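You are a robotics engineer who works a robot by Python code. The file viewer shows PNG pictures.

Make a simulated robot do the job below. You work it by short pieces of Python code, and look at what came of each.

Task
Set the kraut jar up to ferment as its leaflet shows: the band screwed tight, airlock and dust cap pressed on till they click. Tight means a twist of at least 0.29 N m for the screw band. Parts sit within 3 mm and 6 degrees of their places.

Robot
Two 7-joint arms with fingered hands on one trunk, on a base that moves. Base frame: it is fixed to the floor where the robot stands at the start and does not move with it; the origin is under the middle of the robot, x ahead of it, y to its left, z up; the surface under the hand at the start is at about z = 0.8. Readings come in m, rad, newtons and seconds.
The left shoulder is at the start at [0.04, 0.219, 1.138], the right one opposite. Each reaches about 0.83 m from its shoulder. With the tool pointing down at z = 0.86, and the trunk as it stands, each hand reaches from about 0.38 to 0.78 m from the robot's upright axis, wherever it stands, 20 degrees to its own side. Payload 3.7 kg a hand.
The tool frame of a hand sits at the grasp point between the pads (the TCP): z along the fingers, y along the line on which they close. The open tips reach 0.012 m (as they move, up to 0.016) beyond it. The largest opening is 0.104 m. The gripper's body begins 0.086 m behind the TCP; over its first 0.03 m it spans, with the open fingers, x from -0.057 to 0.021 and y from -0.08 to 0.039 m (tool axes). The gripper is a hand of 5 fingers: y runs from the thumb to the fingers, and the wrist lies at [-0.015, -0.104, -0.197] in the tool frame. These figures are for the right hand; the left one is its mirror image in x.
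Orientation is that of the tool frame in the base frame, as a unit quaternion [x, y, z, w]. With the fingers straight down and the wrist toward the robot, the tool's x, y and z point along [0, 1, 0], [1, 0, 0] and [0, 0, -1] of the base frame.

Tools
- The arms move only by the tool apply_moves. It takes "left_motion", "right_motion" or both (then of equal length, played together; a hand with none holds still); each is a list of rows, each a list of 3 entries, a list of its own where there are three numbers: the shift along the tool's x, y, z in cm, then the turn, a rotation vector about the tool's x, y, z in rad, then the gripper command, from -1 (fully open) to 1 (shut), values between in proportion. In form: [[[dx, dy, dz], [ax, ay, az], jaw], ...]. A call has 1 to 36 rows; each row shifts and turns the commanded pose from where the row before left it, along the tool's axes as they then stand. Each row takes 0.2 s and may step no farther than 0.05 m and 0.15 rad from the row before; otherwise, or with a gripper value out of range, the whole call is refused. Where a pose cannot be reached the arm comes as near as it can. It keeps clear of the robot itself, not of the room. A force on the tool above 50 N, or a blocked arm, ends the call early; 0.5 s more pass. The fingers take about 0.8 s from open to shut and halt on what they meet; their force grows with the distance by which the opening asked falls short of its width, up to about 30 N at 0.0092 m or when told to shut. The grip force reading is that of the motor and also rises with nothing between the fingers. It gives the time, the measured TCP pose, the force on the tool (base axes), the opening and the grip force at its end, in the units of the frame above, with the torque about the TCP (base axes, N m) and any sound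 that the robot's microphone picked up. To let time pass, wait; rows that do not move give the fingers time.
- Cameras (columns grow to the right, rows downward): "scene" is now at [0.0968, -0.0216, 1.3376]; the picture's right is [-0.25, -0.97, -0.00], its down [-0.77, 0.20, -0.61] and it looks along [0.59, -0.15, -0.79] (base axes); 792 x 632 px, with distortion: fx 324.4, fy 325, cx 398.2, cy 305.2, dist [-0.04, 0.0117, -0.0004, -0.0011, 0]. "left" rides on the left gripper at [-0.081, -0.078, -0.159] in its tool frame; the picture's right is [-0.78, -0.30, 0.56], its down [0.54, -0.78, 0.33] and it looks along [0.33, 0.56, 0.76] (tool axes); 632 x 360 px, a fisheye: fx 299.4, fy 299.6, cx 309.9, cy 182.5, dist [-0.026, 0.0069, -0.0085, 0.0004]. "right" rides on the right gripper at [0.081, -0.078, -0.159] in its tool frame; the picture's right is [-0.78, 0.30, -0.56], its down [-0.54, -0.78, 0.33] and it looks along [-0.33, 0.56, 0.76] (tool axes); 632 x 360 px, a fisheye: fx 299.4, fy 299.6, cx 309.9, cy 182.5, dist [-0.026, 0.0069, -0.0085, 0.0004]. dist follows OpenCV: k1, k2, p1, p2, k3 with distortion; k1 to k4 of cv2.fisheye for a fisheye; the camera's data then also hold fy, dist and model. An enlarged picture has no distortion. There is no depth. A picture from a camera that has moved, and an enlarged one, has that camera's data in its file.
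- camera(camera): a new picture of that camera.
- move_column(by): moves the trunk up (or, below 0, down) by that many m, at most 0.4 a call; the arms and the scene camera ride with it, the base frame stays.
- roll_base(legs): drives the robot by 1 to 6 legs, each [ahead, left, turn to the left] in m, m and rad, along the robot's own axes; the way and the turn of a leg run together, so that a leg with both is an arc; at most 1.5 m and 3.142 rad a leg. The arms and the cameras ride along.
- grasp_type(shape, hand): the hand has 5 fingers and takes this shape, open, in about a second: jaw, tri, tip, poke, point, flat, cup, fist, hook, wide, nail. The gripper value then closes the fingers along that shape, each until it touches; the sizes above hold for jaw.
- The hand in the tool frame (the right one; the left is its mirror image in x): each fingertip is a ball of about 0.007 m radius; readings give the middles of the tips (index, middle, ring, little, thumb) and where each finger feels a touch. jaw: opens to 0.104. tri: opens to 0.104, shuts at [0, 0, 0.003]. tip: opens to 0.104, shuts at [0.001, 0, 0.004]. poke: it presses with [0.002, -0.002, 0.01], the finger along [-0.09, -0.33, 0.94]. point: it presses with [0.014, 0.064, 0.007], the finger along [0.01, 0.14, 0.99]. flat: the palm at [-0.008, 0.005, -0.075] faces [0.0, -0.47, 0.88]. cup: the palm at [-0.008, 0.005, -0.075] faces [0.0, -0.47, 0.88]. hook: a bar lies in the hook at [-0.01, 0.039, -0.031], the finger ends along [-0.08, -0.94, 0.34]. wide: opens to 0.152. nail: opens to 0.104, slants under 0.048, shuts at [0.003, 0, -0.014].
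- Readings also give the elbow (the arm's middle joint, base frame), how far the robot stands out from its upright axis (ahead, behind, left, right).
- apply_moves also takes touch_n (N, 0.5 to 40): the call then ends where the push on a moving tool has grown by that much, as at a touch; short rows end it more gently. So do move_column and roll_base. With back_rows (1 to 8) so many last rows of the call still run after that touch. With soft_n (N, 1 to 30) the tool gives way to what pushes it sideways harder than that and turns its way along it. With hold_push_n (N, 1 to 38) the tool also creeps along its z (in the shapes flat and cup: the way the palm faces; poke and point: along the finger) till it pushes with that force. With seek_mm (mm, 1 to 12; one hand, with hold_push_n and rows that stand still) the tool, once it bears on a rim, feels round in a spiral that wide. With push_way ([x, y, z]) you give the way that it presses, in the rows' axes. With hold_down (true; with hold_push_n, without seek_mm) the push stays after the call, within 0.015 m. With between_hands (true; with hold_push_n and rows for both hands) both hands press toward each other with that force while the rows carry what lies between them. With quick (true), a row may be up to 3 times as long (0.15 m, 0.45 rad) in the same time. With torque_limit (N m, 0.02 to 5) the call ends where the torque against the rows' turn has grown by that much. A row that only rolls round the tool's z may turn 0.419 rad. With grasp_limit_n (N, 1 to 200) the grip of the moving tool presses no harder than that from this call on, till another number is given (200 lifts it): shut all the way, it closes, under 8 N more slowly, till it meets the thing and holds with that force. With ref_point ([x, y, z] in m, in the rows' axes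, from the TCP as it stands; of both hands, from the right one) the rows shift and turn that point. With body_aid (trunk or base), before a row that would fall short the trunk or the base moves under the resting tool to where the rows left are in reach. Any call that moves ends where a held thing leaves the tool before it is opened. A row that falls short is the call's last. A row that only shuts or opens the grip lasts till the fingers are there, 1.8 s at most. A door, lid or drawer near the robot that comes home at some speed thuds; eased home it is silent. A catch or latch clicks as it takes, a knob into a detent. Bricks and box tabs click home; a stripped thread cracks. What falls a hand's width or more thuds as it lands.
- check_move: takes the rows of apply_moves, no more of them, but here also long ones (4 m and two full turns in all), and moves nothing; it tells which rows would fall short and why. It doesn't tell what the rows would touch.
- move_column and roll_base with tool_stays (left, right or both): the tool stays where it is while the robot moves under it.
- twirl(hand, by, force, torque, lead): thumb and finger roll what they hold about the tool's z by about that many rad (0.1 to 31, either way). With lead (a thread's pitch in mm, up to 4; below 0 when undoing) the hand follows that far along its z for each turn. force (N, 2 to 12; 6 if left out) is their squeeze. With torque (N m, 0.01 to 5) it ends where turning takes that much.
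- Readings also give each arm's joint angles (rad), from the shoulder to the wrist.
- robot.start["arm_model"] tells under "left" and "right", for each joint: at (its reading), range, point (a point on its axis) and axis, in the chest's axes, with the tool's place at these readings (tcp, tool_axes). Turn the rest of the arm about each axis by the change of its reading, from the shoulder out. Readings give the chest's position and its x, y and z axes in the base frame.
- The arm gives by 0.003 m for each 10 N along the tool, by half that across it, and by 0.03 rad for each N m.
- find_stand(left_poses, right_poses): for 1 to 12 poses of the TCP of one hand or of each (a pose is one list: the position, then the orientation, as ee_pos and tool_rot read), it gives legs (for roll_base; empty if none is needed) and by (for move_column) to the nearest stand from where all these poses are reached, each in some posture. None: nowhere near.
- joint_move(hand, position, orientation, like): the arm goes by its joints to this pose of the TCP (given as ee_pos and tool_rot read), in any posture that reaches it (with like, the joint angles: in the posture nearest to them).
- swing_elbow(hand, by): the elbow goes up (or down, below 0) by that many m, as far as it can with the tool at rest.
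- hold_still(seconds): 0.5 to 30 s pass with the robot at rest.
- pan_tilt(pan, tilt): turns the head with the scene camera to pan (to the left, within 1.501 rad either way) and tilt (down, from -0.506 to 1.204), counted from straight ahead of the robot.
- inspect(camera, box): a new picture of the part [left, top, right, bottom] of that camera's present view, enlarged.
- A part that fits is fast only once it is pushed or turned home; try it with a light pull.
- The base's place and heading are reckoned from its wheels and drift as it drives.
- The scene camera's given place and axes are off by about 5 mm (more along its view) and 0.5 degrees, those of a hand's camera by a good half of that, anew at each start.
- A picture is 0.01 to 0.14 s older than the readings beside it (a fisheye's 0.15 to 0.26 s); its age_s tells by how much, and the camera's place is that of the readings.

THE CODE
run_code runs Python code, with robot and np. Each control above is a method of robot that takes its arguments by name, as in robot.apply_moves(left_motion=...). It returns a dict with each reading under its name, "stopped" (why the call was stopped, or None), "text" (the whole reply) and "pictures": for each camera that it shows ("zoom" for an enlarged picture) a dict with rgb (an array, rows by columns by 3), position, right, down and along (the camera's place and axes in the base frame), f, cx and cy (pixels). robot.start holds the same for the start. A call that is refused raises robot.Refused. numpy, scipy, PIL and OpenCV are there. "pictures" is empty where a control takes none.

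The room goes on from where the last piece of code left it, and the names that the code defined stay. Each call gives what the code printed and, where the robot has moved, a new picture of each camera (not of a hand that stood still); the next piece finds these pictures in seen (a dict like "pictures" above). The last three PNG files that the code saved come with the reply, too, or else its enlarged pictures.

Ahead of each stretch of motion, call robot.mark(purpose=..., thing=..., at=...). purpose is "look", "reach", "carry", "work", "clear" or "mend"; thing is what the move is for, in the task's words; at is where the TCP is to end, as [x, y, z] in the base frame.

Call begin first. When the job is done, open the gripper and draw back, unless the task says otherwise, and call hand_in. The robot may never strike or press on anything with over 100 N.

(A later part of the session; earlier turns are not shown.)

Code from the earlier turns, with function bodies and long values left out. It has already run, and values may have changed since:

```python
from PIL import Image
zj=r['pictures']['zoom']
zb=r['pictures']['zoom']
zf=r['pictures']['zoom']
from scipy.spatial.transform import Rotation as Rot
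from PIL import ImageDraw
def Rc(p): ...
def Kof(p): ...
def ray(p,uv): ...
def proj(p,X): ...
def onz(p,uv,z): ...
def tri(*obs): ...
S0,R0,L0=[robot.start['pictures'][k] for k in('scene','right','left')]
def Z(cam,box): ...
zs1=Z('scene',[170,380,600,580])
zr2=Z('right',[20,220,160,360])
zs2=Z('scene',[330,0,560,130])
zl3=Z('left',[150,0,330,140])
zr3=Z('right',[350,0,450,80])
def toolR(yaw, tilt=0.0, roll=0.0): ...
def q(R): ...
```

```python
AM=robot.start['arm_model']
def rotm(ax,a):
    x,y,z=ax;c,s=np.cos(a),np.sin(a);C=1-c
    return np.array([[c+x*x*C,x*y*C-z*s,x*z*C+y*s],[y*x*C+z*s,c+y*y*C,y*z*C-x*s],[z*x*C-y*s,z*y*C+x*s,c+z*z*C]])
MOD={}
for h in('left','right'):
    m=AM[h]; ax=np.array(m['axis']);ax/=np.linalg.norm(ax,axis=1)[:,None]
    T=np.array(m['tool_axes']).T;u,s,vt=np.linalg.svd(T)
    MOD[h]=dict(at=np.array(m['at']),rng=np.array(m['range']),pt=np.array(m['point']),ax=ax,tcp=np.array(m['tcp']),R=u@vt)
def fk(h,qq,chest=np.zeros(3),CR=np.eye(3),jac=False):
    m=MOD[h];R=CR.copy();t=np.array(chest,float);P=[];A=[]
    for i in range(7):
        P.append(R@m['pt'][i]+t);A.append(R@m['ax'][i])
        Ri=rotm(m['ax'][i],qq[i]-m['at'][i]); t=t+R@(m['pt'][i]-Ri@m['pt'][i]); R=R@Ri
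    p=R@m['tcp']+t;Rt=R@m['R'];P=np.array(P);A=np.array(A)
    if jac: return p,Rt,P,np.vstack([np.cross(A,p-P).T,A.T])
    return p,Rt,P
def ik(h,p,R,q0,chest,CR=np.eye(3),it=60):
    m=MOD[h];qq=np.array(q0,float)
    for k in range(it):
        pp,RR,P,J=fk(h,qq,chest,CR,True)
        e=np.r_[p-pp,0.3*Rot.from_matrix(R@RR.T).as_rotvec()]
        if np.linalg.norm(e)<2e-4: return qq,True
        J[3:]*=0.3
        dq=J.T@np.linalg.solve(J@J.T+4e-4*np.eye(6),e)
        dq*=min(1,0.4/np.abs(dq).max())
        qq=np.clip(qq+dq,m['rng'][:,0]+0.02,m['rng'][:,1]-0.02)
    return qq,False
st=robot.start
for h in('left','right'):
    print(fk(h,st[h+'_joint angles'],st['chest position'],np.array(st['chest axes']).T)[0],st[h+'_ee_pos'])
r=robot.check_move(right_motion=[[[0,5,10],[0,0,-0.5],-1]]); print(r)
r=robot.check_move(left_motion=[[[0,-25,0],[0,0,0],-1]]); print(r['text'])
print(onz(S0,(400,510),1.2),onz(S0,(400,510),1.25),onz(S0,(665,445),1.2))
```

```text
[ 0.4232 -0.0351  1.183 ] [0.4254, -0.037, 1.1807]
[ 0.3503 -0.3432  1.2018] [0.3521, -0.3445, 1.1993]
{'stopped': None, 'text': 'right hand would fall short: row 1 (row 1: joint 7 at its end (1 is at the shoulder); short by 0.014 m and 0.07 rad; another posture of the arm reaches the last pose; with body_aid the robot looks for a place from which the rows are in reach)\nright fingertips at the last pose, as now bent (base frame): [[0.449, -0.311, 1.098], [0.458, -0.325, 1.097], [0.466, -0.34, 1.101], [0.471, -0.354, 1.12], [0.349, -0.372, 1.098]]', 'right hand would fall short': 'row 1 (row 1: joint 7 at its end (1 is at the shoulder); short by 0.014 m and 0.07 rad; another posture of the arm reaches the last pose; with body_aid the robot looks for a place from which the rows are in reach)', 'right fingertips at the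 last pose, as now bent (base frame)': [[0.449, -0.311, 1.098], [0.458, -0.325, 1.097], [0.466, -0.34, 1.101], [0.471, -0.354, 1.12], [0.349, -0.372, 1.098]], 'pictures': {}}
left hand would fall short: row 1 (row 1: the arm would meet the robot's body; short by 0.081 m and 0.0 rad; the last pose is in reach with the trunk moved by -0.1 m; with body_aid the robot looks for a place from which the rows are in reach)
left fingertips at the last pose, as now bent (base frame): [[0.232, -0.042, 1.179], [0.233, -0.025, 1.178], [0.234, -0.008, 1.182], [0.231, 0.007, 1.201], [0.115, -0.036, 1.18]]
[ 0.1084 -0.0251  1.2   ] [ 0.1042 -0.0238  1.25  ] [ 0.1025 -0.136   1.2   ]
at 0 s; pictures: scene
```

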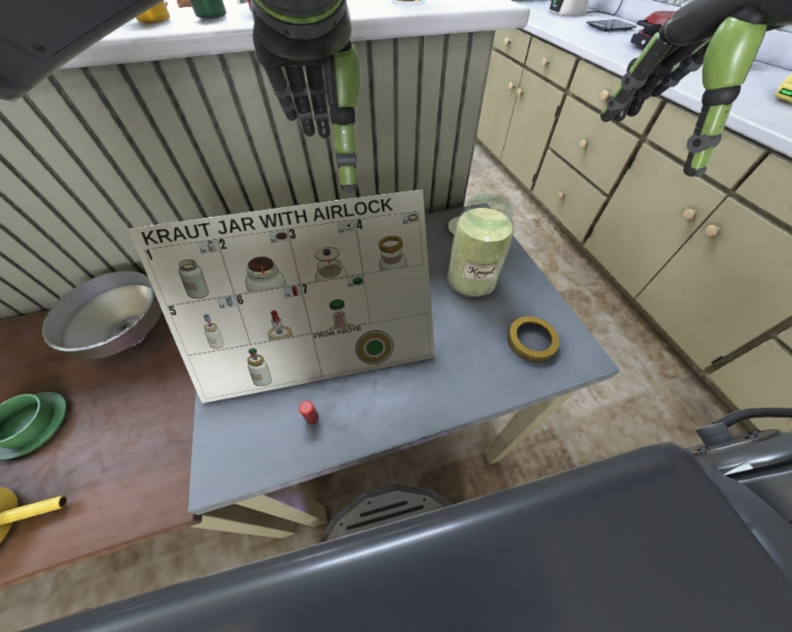

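```python
JAR=np.array([0.522,-0.292]); JTOP=1.0
LB=np.array([0.365,0.8]);LT=np.array([0.512,1.068]);LY=[-0.16,0.255]
def d_leaf(X):
    v=LT-LB;s=np.clip(((X[:,[0,2]]-LB)@v)/(v@v),0,1);c=LB+s[:,None]*v
    dy=np.maximum(0,np.maximum(LY[0]-X[:,1],X[:,1]-LY[1]))
    return np.sqrt(((X[:,[0,2]]-c)**2).sum(1)+dy**2)
def d_box(X,lo,hi): return np.linalg.norm(np.maximum(0,np.maximum(np.array(lo)-X,X-np.array(hi))),axis=1)
def d_jar(X,top=None):
    top=top or JTOP
    return np.hypot(np.maximum(0,np.hypot(X[:,0]-JAR[0],X[:,1]-JAR[1])-0.053),np.maximum(0,X[:,2]-top))
def spheres(h,qq,chest,CR=np.eye(3)):
    p,R,P=fk(h,qq,chest,CR);sx=1 if h=='right' else -1
    S=[];T=lambda v:p+R@np.array([sx*v[0],v[1],v[2]])
    for s in np.linspace(0.3,1,6): S.append((*(P[1]+s*(P[3]-P[1])),0.058,0))
    for s in np.linspace(0.15,1,7): S.append((*(P[3]+s*(P[5]-P[3])),0.05,1))
    S+= [(*T([-0.015,-0.07,-0.15]),0.045,2),(*T([-0.018,-0.035,-0.11]),0.045,2),(*T([-0.018,0.0,-0.08]),0.042,2),(*T([0.081,-0.085,-0.17]),0.035,2),(*T([0.04,-0.09,-0.17]),0.035,2)]
    S+= [(*T([-0.018,0.03,-0.04]),0.038,3),(*T([0,-0.045,-0.05]),0.022,3)]
    return np.array(S)
def clear(h,qq,chest,CR=np.eye(3),jar=True,detail=False):
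    S=spheres(h,qq,chest,CR);X=S[:,:3];r=S[:,3];k=S[:,4]
    Xc=(X-chest)@CR
    D=dict(leaf=(d_leaf(X)-r).min(),wall=(d_box(X,[0.765,-0.4,0],[1,2,1.2])-r).min(),top=(d_box(X,[0.73,-0.43,1.185],[1,2,1.23])-r).min(),bott=(d_box(X,[0.76,-0.35,1.23],[1,2,1.5])-r).min(),
      table=(X[:,2]-0.8-r)[k<3].min(),chest=(d_box(Xc,[-0.1,-0.15,-0.2],[0.11,0.15,0.08])-r)[k>0].min(),head=(np.linalg.norm(Xc-[0.02,0,0.22],axis=1)-0.11-r).min())
    if jar: D['jar']=(d_jar(X)-r)[k<(3 if jar==True else 2)].min()
    if detail: return {a:round(float(b),3) for a,b in D.items()}
    return min(D.values())
rng=np.random.default_rng(0)
def sols(h,p,R,chest,CR=np.eye(3),n=25):
    m=MOD[h];out=[]
    for i in range(n):
        q0=rng.uniform(m['rng'][:,0],m['rng'][:,1]);qq,ok=ik(h,np.array(p),R,q0,chest,CR,it=40)
        if ok: out.append(qq)
    return out
def jm(h,qq): r=MOD[h]['rng'];return min((qq-r[:,0]).min(),(r[:,1]-qq).min())
import time
t0=time.time()
chest=np.array([0.14,-0.11,1.22])
for nm,h,p,yaws in [('weight','right',[0.664,-0.022,0.83],[0.8,1.2,1.57]),('weight','left',[0.664,-0.022,0.83],[-0.6,-1.0,-1.4]),('air','left',[0.655,0.175,0.88],[-0.6,-1.0,-1.4]),('cap','right',[0.655,-0.13,0.81],[0.8,1.2,1.57]),('lid','right',[0.70,-0.34,0.81],[0,0.5,1.0])]:
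    for y in yaws:
        ss=sols(h,p,toolR(y),chest)
        ss.sort(key=lambda s:-min(clear(h,s,chest),0.04)-0.03*min(jm(h,s),0.5))
        for s in ss[:2]: print(nm,h,y,s.round(2),'elb',fk(h,s,chest)[2][3].round(2),clear(h,s,chest,detail=True))
print(time.time()-t0)
```

```text
weight right 0.8 [ 1.14  0.17 -1.56  1.27 -2.25  0.79 -2.66] elb [ 0.47 -0.36  1.09] {'leaf': 0.01, 'wall': 0.029, 'top': 0.153, 'bott': 0.207, 'table': 0.068, 'chest': 0.194, 'head': 0.192, 'jar': 0.01}
weight right 0.8 [ 1.61 -0.03 -2.36  1.27 -2.01  0.3  -2.09] elb [ 0.5  -0.3   1.22] {'leaf': 0.011, 'wall': 0.029, 'top': 0.139, 'bott': 0.187, 'table': 0.068, 'chest': 0.212, 'head': 0.156, 'jar': 0.068}
weight right 1.2 [ 1.62 -0.07 -2.47  1.11  2.84 -0.25 -0.91] elb [ 0.49 -0.29  1.22] {'leaf': 0.036, 'wall': 0.035, 'top': 0.117, 'bott': 0.168, 'table': 0.068, 'chest': 0.217, 'head': 0.154, 'jar': 0.071}
weight right 1.2 [ 0.65 -0.21 -0.41  1.11 -2.62  1.3   2.39] elb [ 0.38 -0.25  0.99] {'leaf': -0.01, 'wall': 0.035, 'top': 0.132, 'bott': 0.186, 'table': 0.068, 'chest': 0.121, 'head': 0.19, 'jar': -0.004}
weight right 1.57 [ 1.31  0.03 -1.82  0.85 -1.01  0.78  2.08] elb [ 0.48 -0.32  1.13] {'leaf': 0.046, 'wall': 0.036, 'top': 0.113, 'bott': 0.167, 'table': 0.068, 'chest': 0.215, 'head': 0.176, 'jar': 0.04}
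weight right 1.57 [ 1.56 -0.14 -2.55  0.85  0.08  0.63  1.62] elb [ 0.49 -0.27  1.2 ] {'leaf': 0.046, 'wall': 0.036, 'top': 0.101, 'bott': 0.154, 'table': 0.068, 'chest': 0.219, 'head': 0.153, 'jar': 0.077}
weight left -0.6 [ 1.67  0.41 -2.41  1.59 -2.48  0.35 -1.74] elb [0.48 0.22 1.24] {'leaf': -0.003, 'wall': 0.028, 'top': 0.151, 'bott': 0.199, 'table': 0.068, 'chest': 0.239, 'head': 0.183, 'jar': 0.164}
weight left -0.6 [ 1.51  0.53 -2.14  1.59  0.82 -0.49  1.03] elb [0.46 0.26 1.19] {'leaf': -0.014, 'wall': 0.028, 'top': 0.16, 'bott': 0.211, 'table': 0.068, 'chest': 0.242, 'head': 0.196, 'jar': 0.164}
weight left -1.0 [ 1.71  0.35 -2.53  1.45  2.84 -0.1  -1.02] elb [0.48 0.21 1.25] {'leaf': 0.021, 'wall': 0.032, 'top': 0.128, 'bott': 0.178, 'table': 0.068, 'chest': 0.242, 'head': 0.178, 'jar': 0.211}
weight left -1.0 [ 1.57  0.49 -2.24  1.45  1.83 -0.26 -0.21] elb [0.47 0.25 1.21] {'leaf': 0.006, 'wall': 0.032, 'top': 0.137, 'bott': 0.188, 'table': 0.068, 'chest': 0.25, 'head': 0.192, 'jar': 0.211}
weight left -1.4 [ 1.67  0.3  -2.55  1.24  0.04  0.49  1.48] elb [0.49 0.19 1.23] {'leaf': 0.038, 'wall': 0.04, 'top': 0.105, 'bott': 0.157, 'table': 0.068, 'chest': 0.246, 'head': 0.178, 'jar': 0.221}
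weight left -1.4 [ 1.42  0.5  -1.99  1.24 -0.89  0.63  2.05] elb [0.46 0.25 1.17] {'leaf': 0.003, 'wall': 0.04, 'top': 0.119, 'bott': 0.173, 'table': 0.068, 'chest': 0.252, 'head': 0.199, 'jar': 0.221}
air left -0.6 [ 1.31  1.09 -1.68  1.65  1.43 -0.59 -0.02] elb [0.34 0.38 1.18] {'leaf': -0.01, 'wall': 0.037, 'top': 0.137, 'bott': 0.188, 'table': 0.118, 'chest': 0.277, 'head': 0.22, 'jar': 0.364}
air left -0.6 [-1.11  2.5   0.21  1.65  1.12  0.13  0.87] elb [0.42 0.3  1.32] {'leaf': -0.003, 'wall': 0.037, 'top': 0.137, 'bott': 0.187, 'table': 0.118, 'chest': 0.264, 'head': 0.18, 'jar': 0.364}
air left -1.0 [ 0.77  0.92 -0.81  1.45  1.54 -1.08 -0.75] elb [0.33 0.35 1.08] {'leaf': -0.004, 'wall': 0.041, 'top': 0.11, 'bott': 0.163, 'table': 0.118, 'chest': 0.276, 'head': 0.231, 'jar': 0.404}
air left -1.0 [ 0.7   0.88 -0.69  1.45 -1.67  1.14  2.38] elb [0.33 0.35 1.07] {'leaf': -0.008, 'wall': 0.041, 'top': 0.11, 'bott': 0.163, 'table': 0.118, 'chest': 0.269, 'head': 0.232, 'jar': 0.404}
air left -1.4 [ 1.32  0.91 -1.64  1.22 -0.96  1.03  1.78] elb [0.38 0.35 1.17] {'leaf': 0.017, 'wall': 0.049, 'top': 0.083, 'bott': 0.137, 'table': 0.118, 'chest': 0.296, 'head': 0.216, 'jar': 0.399}
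air left -1.4 [ 1.31  0.91 -1.63  1.22 -0.97  1.04  1.79] elb [0.38 0.35 1.17] {'leaf': 0.017, 'wall': 0.049, 'top': 0.083, 'bott': 0.137, 'table': 0.118, 'chest': 0.295, 'head': 0.217, 'jar': 0.399}
cap right 0.8 [ 1.54  0.31 -2.29  1.47  0.87 -0.31  1.01] elb [ 0.49 -0.41  1.2 ] {'leaf': 0.03, 'wall': 0.038, 'top': 0.156, 'bott': 0.205, 'table': 0.048, 'chest': 0.228, 'head': 0.18, 'jar': -0.009}
cap right 0.8 [ 1.65  0.2  -2.48  1.47 -2.55  0.2  -1.67] elb [ 0.49 -0.38  1.23] {'leaf': 0.03, 'wall': 0.038, 'top': 0.148, 'bott': 0.194, 'table': 0.048, 'chest': 0.224, 'head': 0.169, 'jar': -0.004}
cap right 1.2 [ 1.3   0.41 -1.87  1.31 -1.42  0.51  2.69] elb [ 0.46 -0.44  1.14] {'leaf': 0.042, 'wall': 0.044, 'top': 0.151, 'bott': 0.205, 'table': 0.048, 'chest': 0.231, 'head': 0.197, 'jar': -0.005}
cap right 1.2 [ 1.22  0.43 -1.72  1.31  1.6  -0.59 -0.43] elb [ 0.46 -0.44  1.12] {'leaf': 0.042, 'wall': 0.044, 'top': 0.154, 'bott': 0.207, 'table': 0.048, 'chest': 0.227, 'head': 0.201, 'jar': -0.011}
cap right 1.57 [ 1.33  0.32 -1.92  1.08  2.24 -0.72 -1.2 ] elb [ 0.48 -0.41  1.14] {'leaf': 0.076, 'wall': 0.045, 'top': 0.131, 'bott': 0.185, 'table': 0.048, 'chest': 0.233, 'head': 0.191, 'jar': 0.005}
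cap right 1.57 [ 1.38  0.3  -2.01  1.08  2.36 -0.68 -1.25] elb [ 0.48 -0.4   1.15] {'leaf': 0.076, 'wall': 0.045, 'top': 0.128, 'bott': 0.182, 'table': 0.048, 'chest': 0.234, 'head': 0.188, 'jar': 0.005}
lid right 0 [ 1.08  0.78 -1.55  1.52  0.62 -0.85  1.12] elb [ 0.39 -0.54  1.11] {'leaf': 0.13, 'wall': -0.003, 'top': 0.173, 'bott': 0.227, 'table': 0.048, 'chest': 0.25, 'head': 0.218, 'jar': -0.006}
lid right 0 [ 1.05  0.78 -1.5   1.52  0.61 -0.86  1.09] elb [ 0.39 -0.54  1.1 ] {'leaf': 0.13, 'wall': -0.003, 'top': 0.173, 'bott': 0.227, 'table': 0.048, 'chest': 0.249, 'head': 0.219, 'jar': -0.006}
lid right 0.5 [ 0.49  0.47 -0.37  1.4   0.75 -1.1  -0.28] elb [ 0.33 -0.46  0.98] {'leaf': 0.149, 'wall': -0.008, 'top': 0.162, 'bott': 0.221, 'table': 0.048, 'chest': 0.184, 'head': 0.227, 'jar': -0.021}
lid right 0.5 [ 1.58  0.68 -2.36  1.4   1.23 -0.18  0.63] elb [ 0.43 -0.52  1.21] {'leaf': 0.149, 'wall': -0.008, 'top': 0.155, 'bott': 0.217, 'table': 0.048, 'chest': 0.269, 'head': 0.197, 'jar': -0.021}
lid right 1.0 [ 0.72  0.59 -0.67  1.15  1.31 -1.09 -0.88] elb [ 0.37 -0.49  1.03] {'leaf': 0.199, 'wall': -0.004, 'top': 0.143, 'bott': 0.21, 'table': 0.048, 'chest': 0.227, 'head': 0.224, 'jar': 0.011}
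lid right 1.0 [ 1.22  0.75 -1.71  1.15  2.05 -0.64 -0.94] elb [ 0.41 -0.53  1.13] {'leaf': 0.199, 'wall': -0.004, 'top': 0.143, 'bott': 0.21, 'table': 0.048, 'chest': 0.271, 'head': 0.212, 'jar': 0.011}
6.118031740188599
at 0 s; pictures: none, as the robot has not moved
```

```python
def circ(c,r,n=90,R=None):
    a=np.linspace(0,2*np.pi,n);P=np.c_[r*np.cos(a),r*np.sin(a),0*a]
    if R is not None: P=P@R.T
    return P+np.array(c)
def fitc(p,uvs,z):
    P=np.array([onz(p,uv,z)[:2] for uv in uvs]);A=np.c_[2*P,np.ones(len(P))];s=np.linalg.lstsq(A,(P**2).sum(1),rcond=None)[0]
    r=np.sqrt(s[2]+s[0]**2+s[1]**2);return np.array([s[0],s[1],z]),round(r,4),round(float(np.abs(np.linalg.norm(P-s[:2],axis=1)-r).max()),4)
def show(p,curves=(),pts=(),name='o.png',gain=1.0,scale=1):
    im=Image.fromarray(np.clip(p['rgb'].astype(float)*gain,0,255).astype(np.uint8))
    if scale!=1: im=im.resize((int(im.width*scale),int(im.height*scale)),Image.BICUBIC)
    d=ImageDraw.Draw(im);cols=['red','cyan','magenta','yellow','blue','white','orange','lime']
    for i,c in enumerate(curves):
        for u,v in (proj(p,c)+0.5)*scale-0.5: d.ellipse([u-0.7,v-0.7,u+0.7,v+0.7],fill=cols[i%8])
    for i,c in enumerate(pts):
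        u,v=(proj(p,c)[0]+0.5)*scale-0.5;d.line([u-5,v,u+5,v],fill=cols[i%8]);d.line([u,v-5,u,v+5],fill=cols[i%8])
    im.save(name)
def around(cam,X,half,pic=None):
    pic=pic or robot.camera(camera=cam)['pictures'][cam]
    u,v=proj(pic,X)[0];H,W=pic['rgb'].shape[:2];hw=half*(1.25 if cam=='scene' else 1)
    l=min(max(0,u-hw),W-2*hw);t=min(max(0,v-half),H-2*half)
    return Z(cam,[l,t,l+2*hw,t+2*half])
zjr=around('right',[0.522,-0.292,0.93],55,R0); zjl=around('left',[0.522,-0.292,0.95],50,L0)
for z in (0.99,1.0,1.01): print('rim',fitc(zj,[(250,133),(275,92),(345,70),(430,92),(484,160),(450,190),(385,199),(300,183)],z))
for z in (0.95,0.96,0.97): print('kraut',fitc(zj,[(218,205),(245,161),(320,140),(477,235),(440,287),(365,302),(270,275)],z))
print('base',fitc(zj,[(158,480),(200,542),(290,573),(365,550),(400,505)],0.802))
for z in (0.815,0.82): print('band',fitc(zb,[(240,275),(270,212),(350,187),(470,228),(538,340),(510,405),(420,431),(300,380)],z),fitc(zb,[(280,280),(350,218),(450,250),(497,330),(415,395),(320,355)],z))
print('band bottom',fitc(zb,[(223,315),(250,385),(320,442),(400,462),(470,445)],0.8))
print('float bottom',fitc(zf,[(571,485),(560,513),(530,529),(503,522)],0.8))
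for z in (0.84,0.845,0.85): print('float top',fitc(zf,[(451,440),(470,401),(503,390),(540,425),(522,464),(487,476)],z))
```

```text
rim (array([ 0.5311, -0.2991,  0.99  ]), np.float64(0.0406), 0.0027)
rim (array([ 0.5186, -0.2911,  1.    ]), np.float64(0.0395), 0.0026)
rim (array([ 0.5061, -0.2831,  1.01  ]), np.float64(0.0383), 0.0025)
kraut (array([ 0.5336, -0.3019,  0.95  ]), np.float64(0.0496), 0.0007)
kraut (array([ 0.5223, -0.2947,  0.96  ]), np.float64(0.0484), 0.0007)
kraut (array([ 0.5111, -0.2874,  0.97  ]), np.float64(0.0471), 0.0006)
base (array([ 0.5312, -0.3001,  0.802 ]), np.float64(0.0557), 0.0012)
band (array([ 0.3523, -0.3543,  0.815 ]), np.float64(0.0458), 0.0012) (array([ 0.3523, -0.3542,  0.815 ]), np.float64(0.0332), 0.0007)
band (array([ 0.3499, -0.3511,  0.82  ]), np.float64(0.0453), 0.0012) (array([ 0.3499, -0.3511,  0.82  ]), np.float64(0.0329), 0.0007)
band bottom (array([ 0.3501, -0.3509,  0.8   ]), np.float64(0.0456), 0.0)
float bottom (array([0.3066, 0.0735, 0.8   ]), np.float64(0.0109), 0.0001)
float top (array([0.3085, 0.0743, 0.84  ]), np.float64(0.0116), 0.0002)
float top (array([0.3064, 0.0733, 0.845 ]), np.float64(0.0115), 0.0002)
float top (array([0.3043, 0.0723, 0.85  ]), np.float64(0.0114), 0.0002)
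at 0 s; pictures: 027_zoom.png, 028_zoom.png
```

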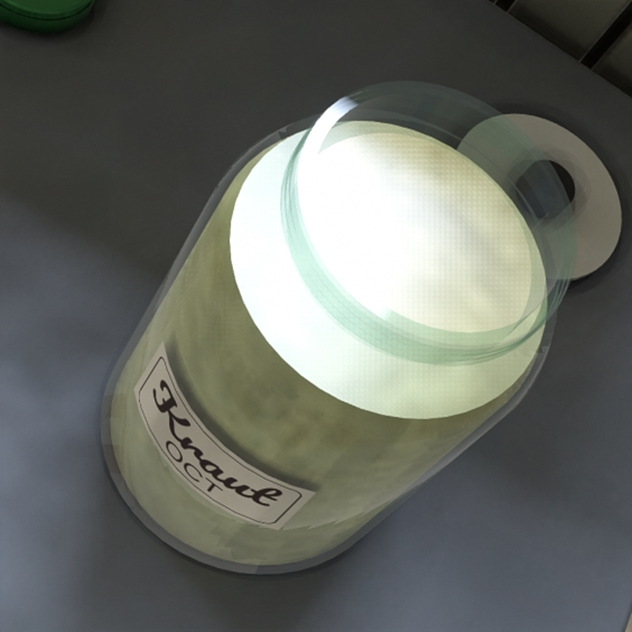

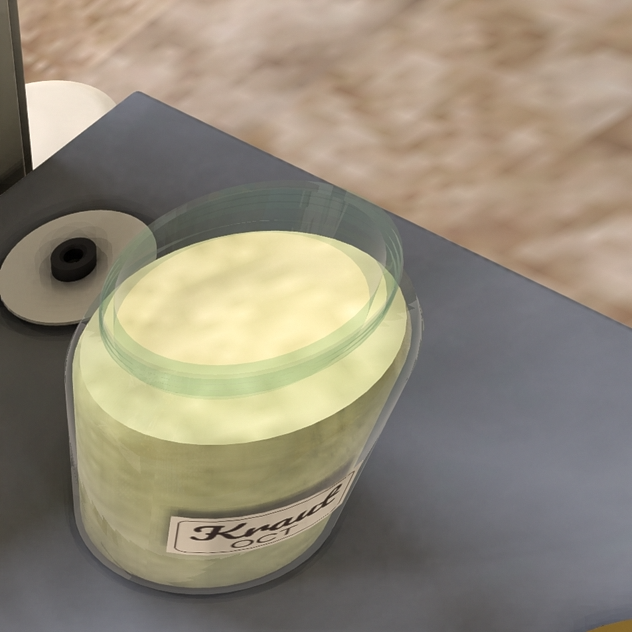

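```python
JAR=np.array([0.529,-0.298]); JTOP=0.99
def sweep(h,p,R,chest,CR=np.eye(3),q0=None,jar=True):
    # postures along the self-motion, on the j6<0 branch
    out=[]
    for i in range(14):
        s=np.array([1.2,0.6,-1.5,1.4,1.2,-0.8,0.]) if q0 is None else np.array(q0)
        s=s+rng.normal(size=7)*[0.5,0.5,0.8,0.2,0.6,0.2,0.6]
        qq,ok=ik(h,np.array(p,float),R,np.clip(s,MOD[h]['rng'][:,0]+.05,MOD[h]['rng'][:,1]-.05),chest,CR,it=40)
        if ok and qq[5]<0: out.append(qq)
    return out
def best(h,p,R,chest,CR=np.eye(3),jar=True,q0=None):
    ss=sweep(h,p,R,chest,CR,q0)
    if not ss: return None
    ss.sort(key=lambda s:-min(clear(h,s,chest,CR,jar),0.035)-0.03*min(jm(h,s),0.5)-0.02*min(-s[5],0.6))
    return ss[0]
for cx,cy in [(0.15,-0.11),(0.19,-0.11)]:
  chest=np.array([cx,cy,1.22]);print('---',chest)
  for nm,h,p,yaws in [('weight','right',[0.664,-0.022,0.825],[1.2,1.57]),('air','left',[0.655,0.175,0.88],[-1.2,-1.57,-1.8]),('cap','right',[0.655,-0.13,0.81],[1.57,1.8]),('cap','left',[0.655,-0.13,0.81],[-1.2,-1.57]),('lid','right',[0.70,-0.34,0.81],[1.0,1.4]),('band','left',[0.35,-0.35,0.81],[-1.2,-1.57,-2]),('band','right',[0.35,-0.35,0.81],[0.8,1.57,2]),('float','left',[0.307,0.073,0.835],[-1.57,-2])]:
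    for y in yaws:
        s=best(h,p,toolR(y),chest)
        if s is None: print(nm,h,y,'none');continue
        d=clear(h,s,chest,detail=True)
        print(nm,h,y,s.round(2),'elb',fk(h,s,chest)[2][3].round(2),{a:b for a,b in d.items() if b<0.045})
```

```text
--- [ 0.15 -0.11  1.22]
weight right 1.2 [ 1.28  0.15 -1.8   1.16  1.55 -0.58 -0.22] elb [ 0.49 -0.35  1.13] {'leaf': 0.04, 'wall': 0.035, 'jar': 0.035}
weight right 1.57 [ 1.24  0.07 -1.69  0.91  1.93 -0.81 -0.97] elb [ 0.49 -0.33  1.12] {'wall': 0.036, 'jar': 0.037}
air left -1.2 [ 0.91  0.96 -1.03  1.39  1.75 -1.09 -1.  ] elb [0.35 0.36 1.11] {'leaf': 0.006, 'wall': 0.044}
air left -1.57 [ 1.33  0.89 -1.67  1.18  2.22 -1.14 -1.52] elb [0.4  0.34 1.17] {'leaf': 0.03}
air left -1.8 [ 1.24  0.8  -1.46  1.04  2.09 -1.38 -1.69] elb [0.41 0.32 1.15] {'leaf': 0.021, 'wall': 0.022}
cap right 1.57 [ 1.3   0.35 -1.85  1.15  2.13 -0.72 -1.13] elb [ 0.48 -0.42  1.13] {'jar': 0.006}
cap right 1.8 [ 1.17  0.29 -1.57  0.98  1.97 -1.03 -1.35] elb [ 0.47 -0.4   1.1 ] {'wall': 0.022, 'jar': 0.006}
cap left -1.2 [ 1.41  0.27 -2.07  1.3   1.78 -0.38 -0.31] elb [0.49 0.18 1.16] {'leaf': -0.001, 'wall': 0.044}
cap left -1.57 [ 1.29  0.25 -1.83  1.08  2.08 -0.72 -1.05] elb [0.49 0.17 1.13] {'leaf': -0.012}
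lid right 1.0 [ 1.14  0.79 -1.57  1.21  1.91 -0.67 -0.87] elb [ 0.41 -0.54  1.12] {'wall': -0.004, 'jar': 0.002}
lid right 1.4 [ 1.21  0.65 -1.65  0.93  2.23 -0.97 -1.46] elb [ 0.43 -0.5   1.13] {'wall': 0.004}
band left -1.2 [ 0.55 -0.16 -1.55  1.67  0.26 -1.23  0.51] elb [0.35 0.04 0.96] {'leaf': 0.029, 'chest': 0.014}
band left -1.57 [ 0.63 -0.14 -1.52  1.61  0.59 -1.11  0.08] elb [0.37 0.05 0.97] {'leaf': 0.016, 'chest': 0.006}
band left -2 [ 0.44 -0.25 -1.22  1.46  0.75 -1.33 -0.69] elb [0.32 0.01 0.95] {'leaf': 0.029, 'chest': 0.03, 'jar': 0.026}
band right 0.8 [-0.84  0.56  0.24  2.4   0.92 -1.01 -0.66] elb [ 0.   -0.5   1.03] {}
band right 1.57 [-0.39  1.34 -0.38  2.23  1.52 -0.75 -1.15] elb [ 0.18 -0.63  1.14] {}
band right 2 [ 0.74  1.36 -1.51  2.15  1.72 -0.87 -1.5 ] elb [ 0.25 -0.63  1.16] {}
float left -1.57 [ 0.34  1.41 -1.28  2.47  1.07 -0.6  -0.61] elb [0.22 0.42 1.16] {'leaf': 0.033}
float left -2 [ 0.99  1.29 -1.84  2.39  1.43 -0.76 -1.09] elb [0.27 0.41 1.16] {}
--- [ 0.19 -0.11  1.22]
weight right 1.2 [ 1.34  0.19 -1.91  1.36  1.37 -0.51  0.07] elb [ 0.53 -0.37  1.14] {'leaf': 0.04, 'wall': 0.035, 'jar': 0.044}
weight right 1.57 [ 1.31  0.15 -1.85  1.17  1.93 -0.66 -0.8 ] elb [ 0.53 -0.36  1.13] {'wall': 0.036}
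air left -1.2 [ 1.56  1.09 -2.03  1.58  2.21 -0.7  -1.13] elb [0.39 0.38 1.21] {'leaf': 0.006, 'wall': 0.044}
air left -1.57 [ 1.15  1.01 -1.4   1.4   2.03 -1.16 -1.39] elb [0.4  0.37 1.15] {'leaf': 0.03}
air left -1.8 [ 1.45  0.92 -1.87  1.29  2.31 -1.17 -1.71] elb [0.43 0.35 1.19] {'wall': 0.022}
cap right 1.57 [ 1.31  0.44 -1.89  1.37  1.99 -0.63 -0.96] elb [ 0.51 -0.44  1.14] {'jar': 0.006}
cap right 1.8 [ 1.27  0.38 -1.81  1.24  2.09 -0.83 -1.27] elb [ 0.52 -0.43  1.13] {'wall': 0.022, 'jar': 0.006}
cap left -1.2 [ 1.48  0.3  -2.18  1.49  1.46 -0.29  0.1 ] elb [0.53 0.19 1.18] {'leaf': 0.025, 'wall': 0.044}
cap left -1.57 [ 1.39  0.29 -2.02  1.31  2.12 -0.54 -0.94] elb [0.53 0.19 1.16] {'leaf': 0.024}
lid right 1.0 [ 1.07  0.9  -1.52  1.41  1.75 -0.64 -0.72] elb [ 0.42 -0.56  1.12] {'wall': -0.004, 'jar': 0.002}
lid right 1.4 [ 1.12  0.79 -1.54  1.19  2.06 -0.91 -1.32] elb [ 0.44 -0.54  1.12] {'wall': 0.004}
band left -1.2 [ 0.43 -0.17 -1.57  1.72  0.14 -1.3   0.51] elb [0.36 0.04 0.94] {'leaf': 0.015, 'chest': -0.021}
band left -1.57 [ 0.22 -0.2  -1.29  1.68  0.3  -1.3  -0.21] elb [0.3  0.03 0.92] {'chest': 0.005}
band left -2 [ 0.43 -0.22 -1.34  1.55  0.73 -1.29 -0.56] elb [0.36 0.02 0.95] {'leaf': 0.015, 'chest': 0.007, 'jar': 0.026}
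band right 0.8 [-0.18  1.58 -1.13  2.44 -0.47 -0.45  1.22] elb [ 0.23 -0.64  1.21] {}
band right 1.57 [-0.55  0.19  0.42  2.31  1.06 -1.89 -1.54] elb [ 0.08 -0.4   0.95] {}
band right 2 [ 1.21  1.41 -2.13  2.25  1.68 -0.7  -1.49] elb [ 0.29 -0.64  1.19] {}
float left -1.57 none
float left -2 [ 0.46  1.36 -1.4   2.48  1.26 -0.82 -1.05] elb [0.27 0.42 1.14] {}
at 0 s; pictures: none, as the robot has not moved
```

```python
ST={}
def upd(r,quiet=False):
    for k,v in r.items():
        if k not in('pictures','text'): ST[k]=v
    ST['last']=r
    if not quiet: print(r['text'])
    return r
upd(robot.start,True)
def pose(h): return np.array(ST[h+'_ee_pos'],float),Rot.from_quat(ST[h+'_tool_rot']).as_matrix()
def chestp():
    u,s,vt=np.linalg.svd(np.array(ST['chest axes']).T);return np.array(ST['chest position'],float),u@vt
robot.mark(purpose='reach',thing='screw band',at=[0.35,-0.35,0.812])
r=upd(robot.move_column(by=0.08),True);print(r['stopped'],r['chest position'])
r=upd(robot.roll_base(legs=[[0.04,-0.11,0.0]]))
```

```text
None [0.0031, -0.0005, 1.2183]
time: 3.5
left_ee_pos: [0.4645, -0.1483, 1.2598]
left_tool_rot: [0.707, 0.707, 0.0, -0.003]
left_force: [-0.8, 0.9, -0.2]
left_moment: [0.0, -0.05, 0.02]
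left_gripper_width: 0.1037
left_grip_force: 0.1
left_shape: jaw
left_fingertips: [[-0.0063, 0.058, 0.0028], [0.0106, 0.0586, 0.0043], [0.0274, 0.0599, 0.0004], [0.0427, 0.0568, -0.0197], [-0.0005, -0.0587, 0.0019]]
left_joint angles: [1.984, 0.169, -1.216, 1.676, 1.365, -1.899, 1.431]
left_elbow: [0.3653, 0.1459, 1.3536]
right_ee_pos: [0.3928, -0.4573, 1.2795]
right_tool_rot: [0.708, 0.706, 0.001, -0.002]
right_force: [-0.4, 0.4, 0.2]
right_moment: [-0.03, 0.03, 0.03]
right_gripper_width: 0.1036
right_grip_force: 0.1
right_shape: jaw
right_fingertips: [[0.0059, 0.0573, 0.0028], [-0.0113, 0.059, 0.0036], [-0.0289, 0.0592, 0.0], [-0.0428, 0.0564, -0.0191], [0.0005, -0.0589, 0.0022]]
right_joint angles: [0.129, 1.918, 0.623, 2.019, -1.265, 1.513, -2.512]
right_elbow: [0.081, -0.6272, 1.3371]
trunk travel left (down, up): [-0.455, 0.016]
robot x, y, heading: [0.0426, -0.1115, 0.005]
stands out: [0.501, 0.302, 0.312, 0.593]
chest position: [0.041, -0.1156, 1.2189]
chest axes: [[1.0, 0.0009, -0.002], [-0.0009, 1.0, 0.0032], [0.002, -0.0032, 1.0]]
head pan, tilt: [-0.248, 0.913]
at 3 s; pictures: scene, right, left
```

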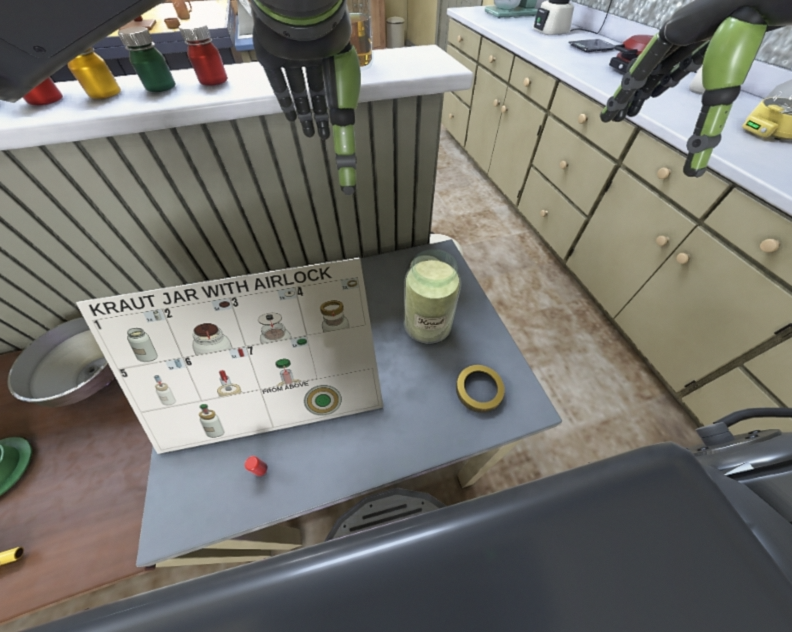

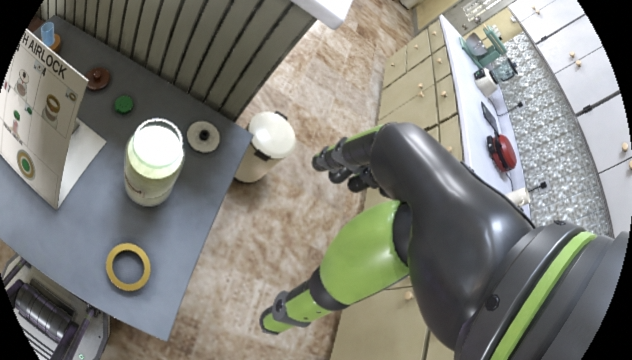

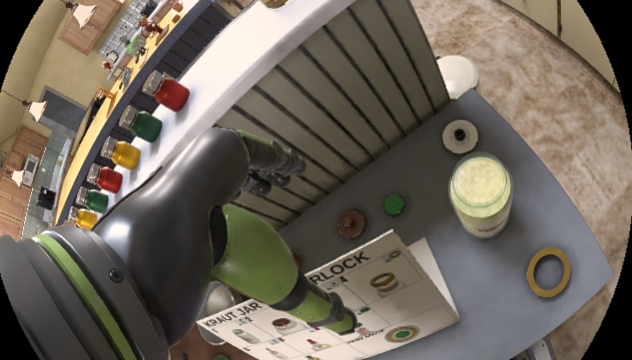

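```python
S1,R1,L1=seen['scene'],seen['right'],seen['left']
V1={}
V1['wl']=around('left',[0.664,-0.022,0.81],28,L1)
V1['wr']=around('right',[0.664,-0.022,0.81],28,R1)
V1['ar']=around('right',[0.66,0.175,0.85],24,R1)
```

```text
at 3 s; pictures: 032_zoom.png, 033_zoom.png, 034_zoom.png
```

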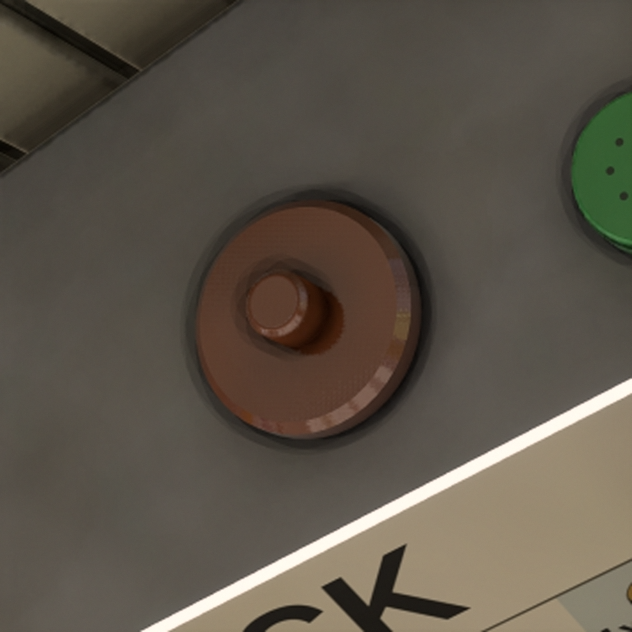

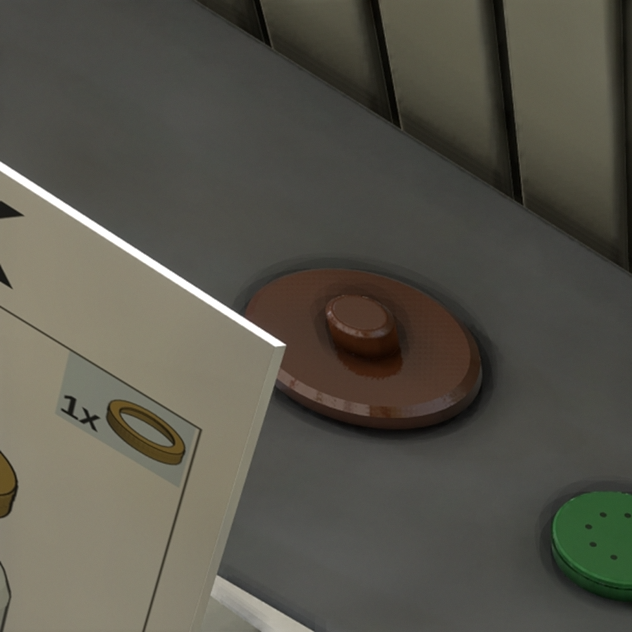

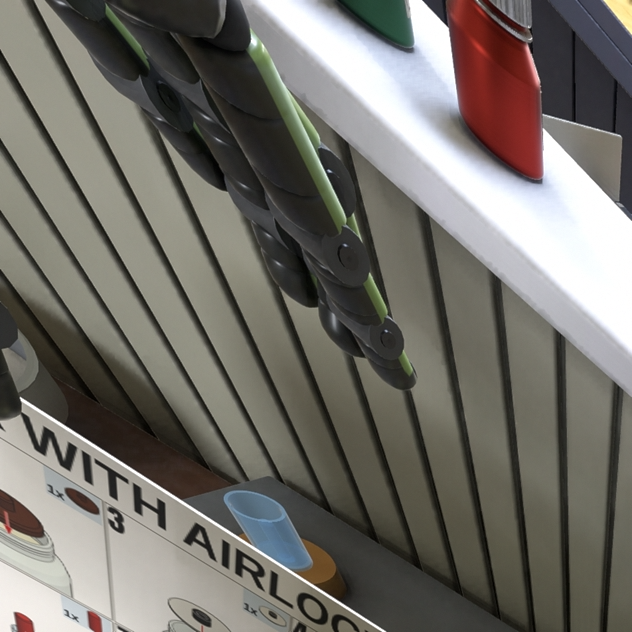

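```python
V1['cl']=around('left',[0.655,-0.13,0.81],26,L1)
V1['cr']=around('right',[0.655,-0.13,0.81],26,R1)
V1['ll']=around('left',[0.71,-0.345,0.805],26,L1)
V1['lr']=around('right',[0.71,-0.345,0.805],26,R1)
V1['bl']=around('left',[0.35,-0.35,0.81],32,L1)
V1['br']=around('right',[0.35,-0.35,0.81],32,R1)
V1['bs']=around('scene',[0.35,-0.35,0.81],50,S1)
V1['jl']=around('left',[0.53,-0.3,0.93],50,L1)
V1['jr']=around('right',[0.53,-0.3,0.93],50,R1)
V1['js']=around('scene',[0.53,-0.3,0.91],52,S1)
V1['fs']=around('scene',[0.307,0.073,0.82],50,S1)
def mosaic(ps,name,cols=2,gain=1.0):
    ims=[Image.fromarray(np.clip(p['rgb'].astype(float)*gain,0,255).astype(np.uint8)) if isinstance(p,dict) else Image.open(p) for p in ps]
    w=max(i.width for i in ims);h=max(i.height for i in ims);M=Image.new('RGB',(w*cols,h*((len(ims)+cols-1)//cols)))
    for k,i in enumerate(ims): M.paste(i,(k%cols*w,k//cols*h))
    M.save(name)
mosaic([V1[k] for k in('cl','cr','ll','lr')],'m1.png',gain=1.3)
mosaic([V1[k] for k in('bl','br','jl','jr')],'m2.png')
mosaic([V1[k] for k in('bs','js')],'m3.png')
```

```text
at 3 s; pictures: m1.png, m2.png, m3.png
```

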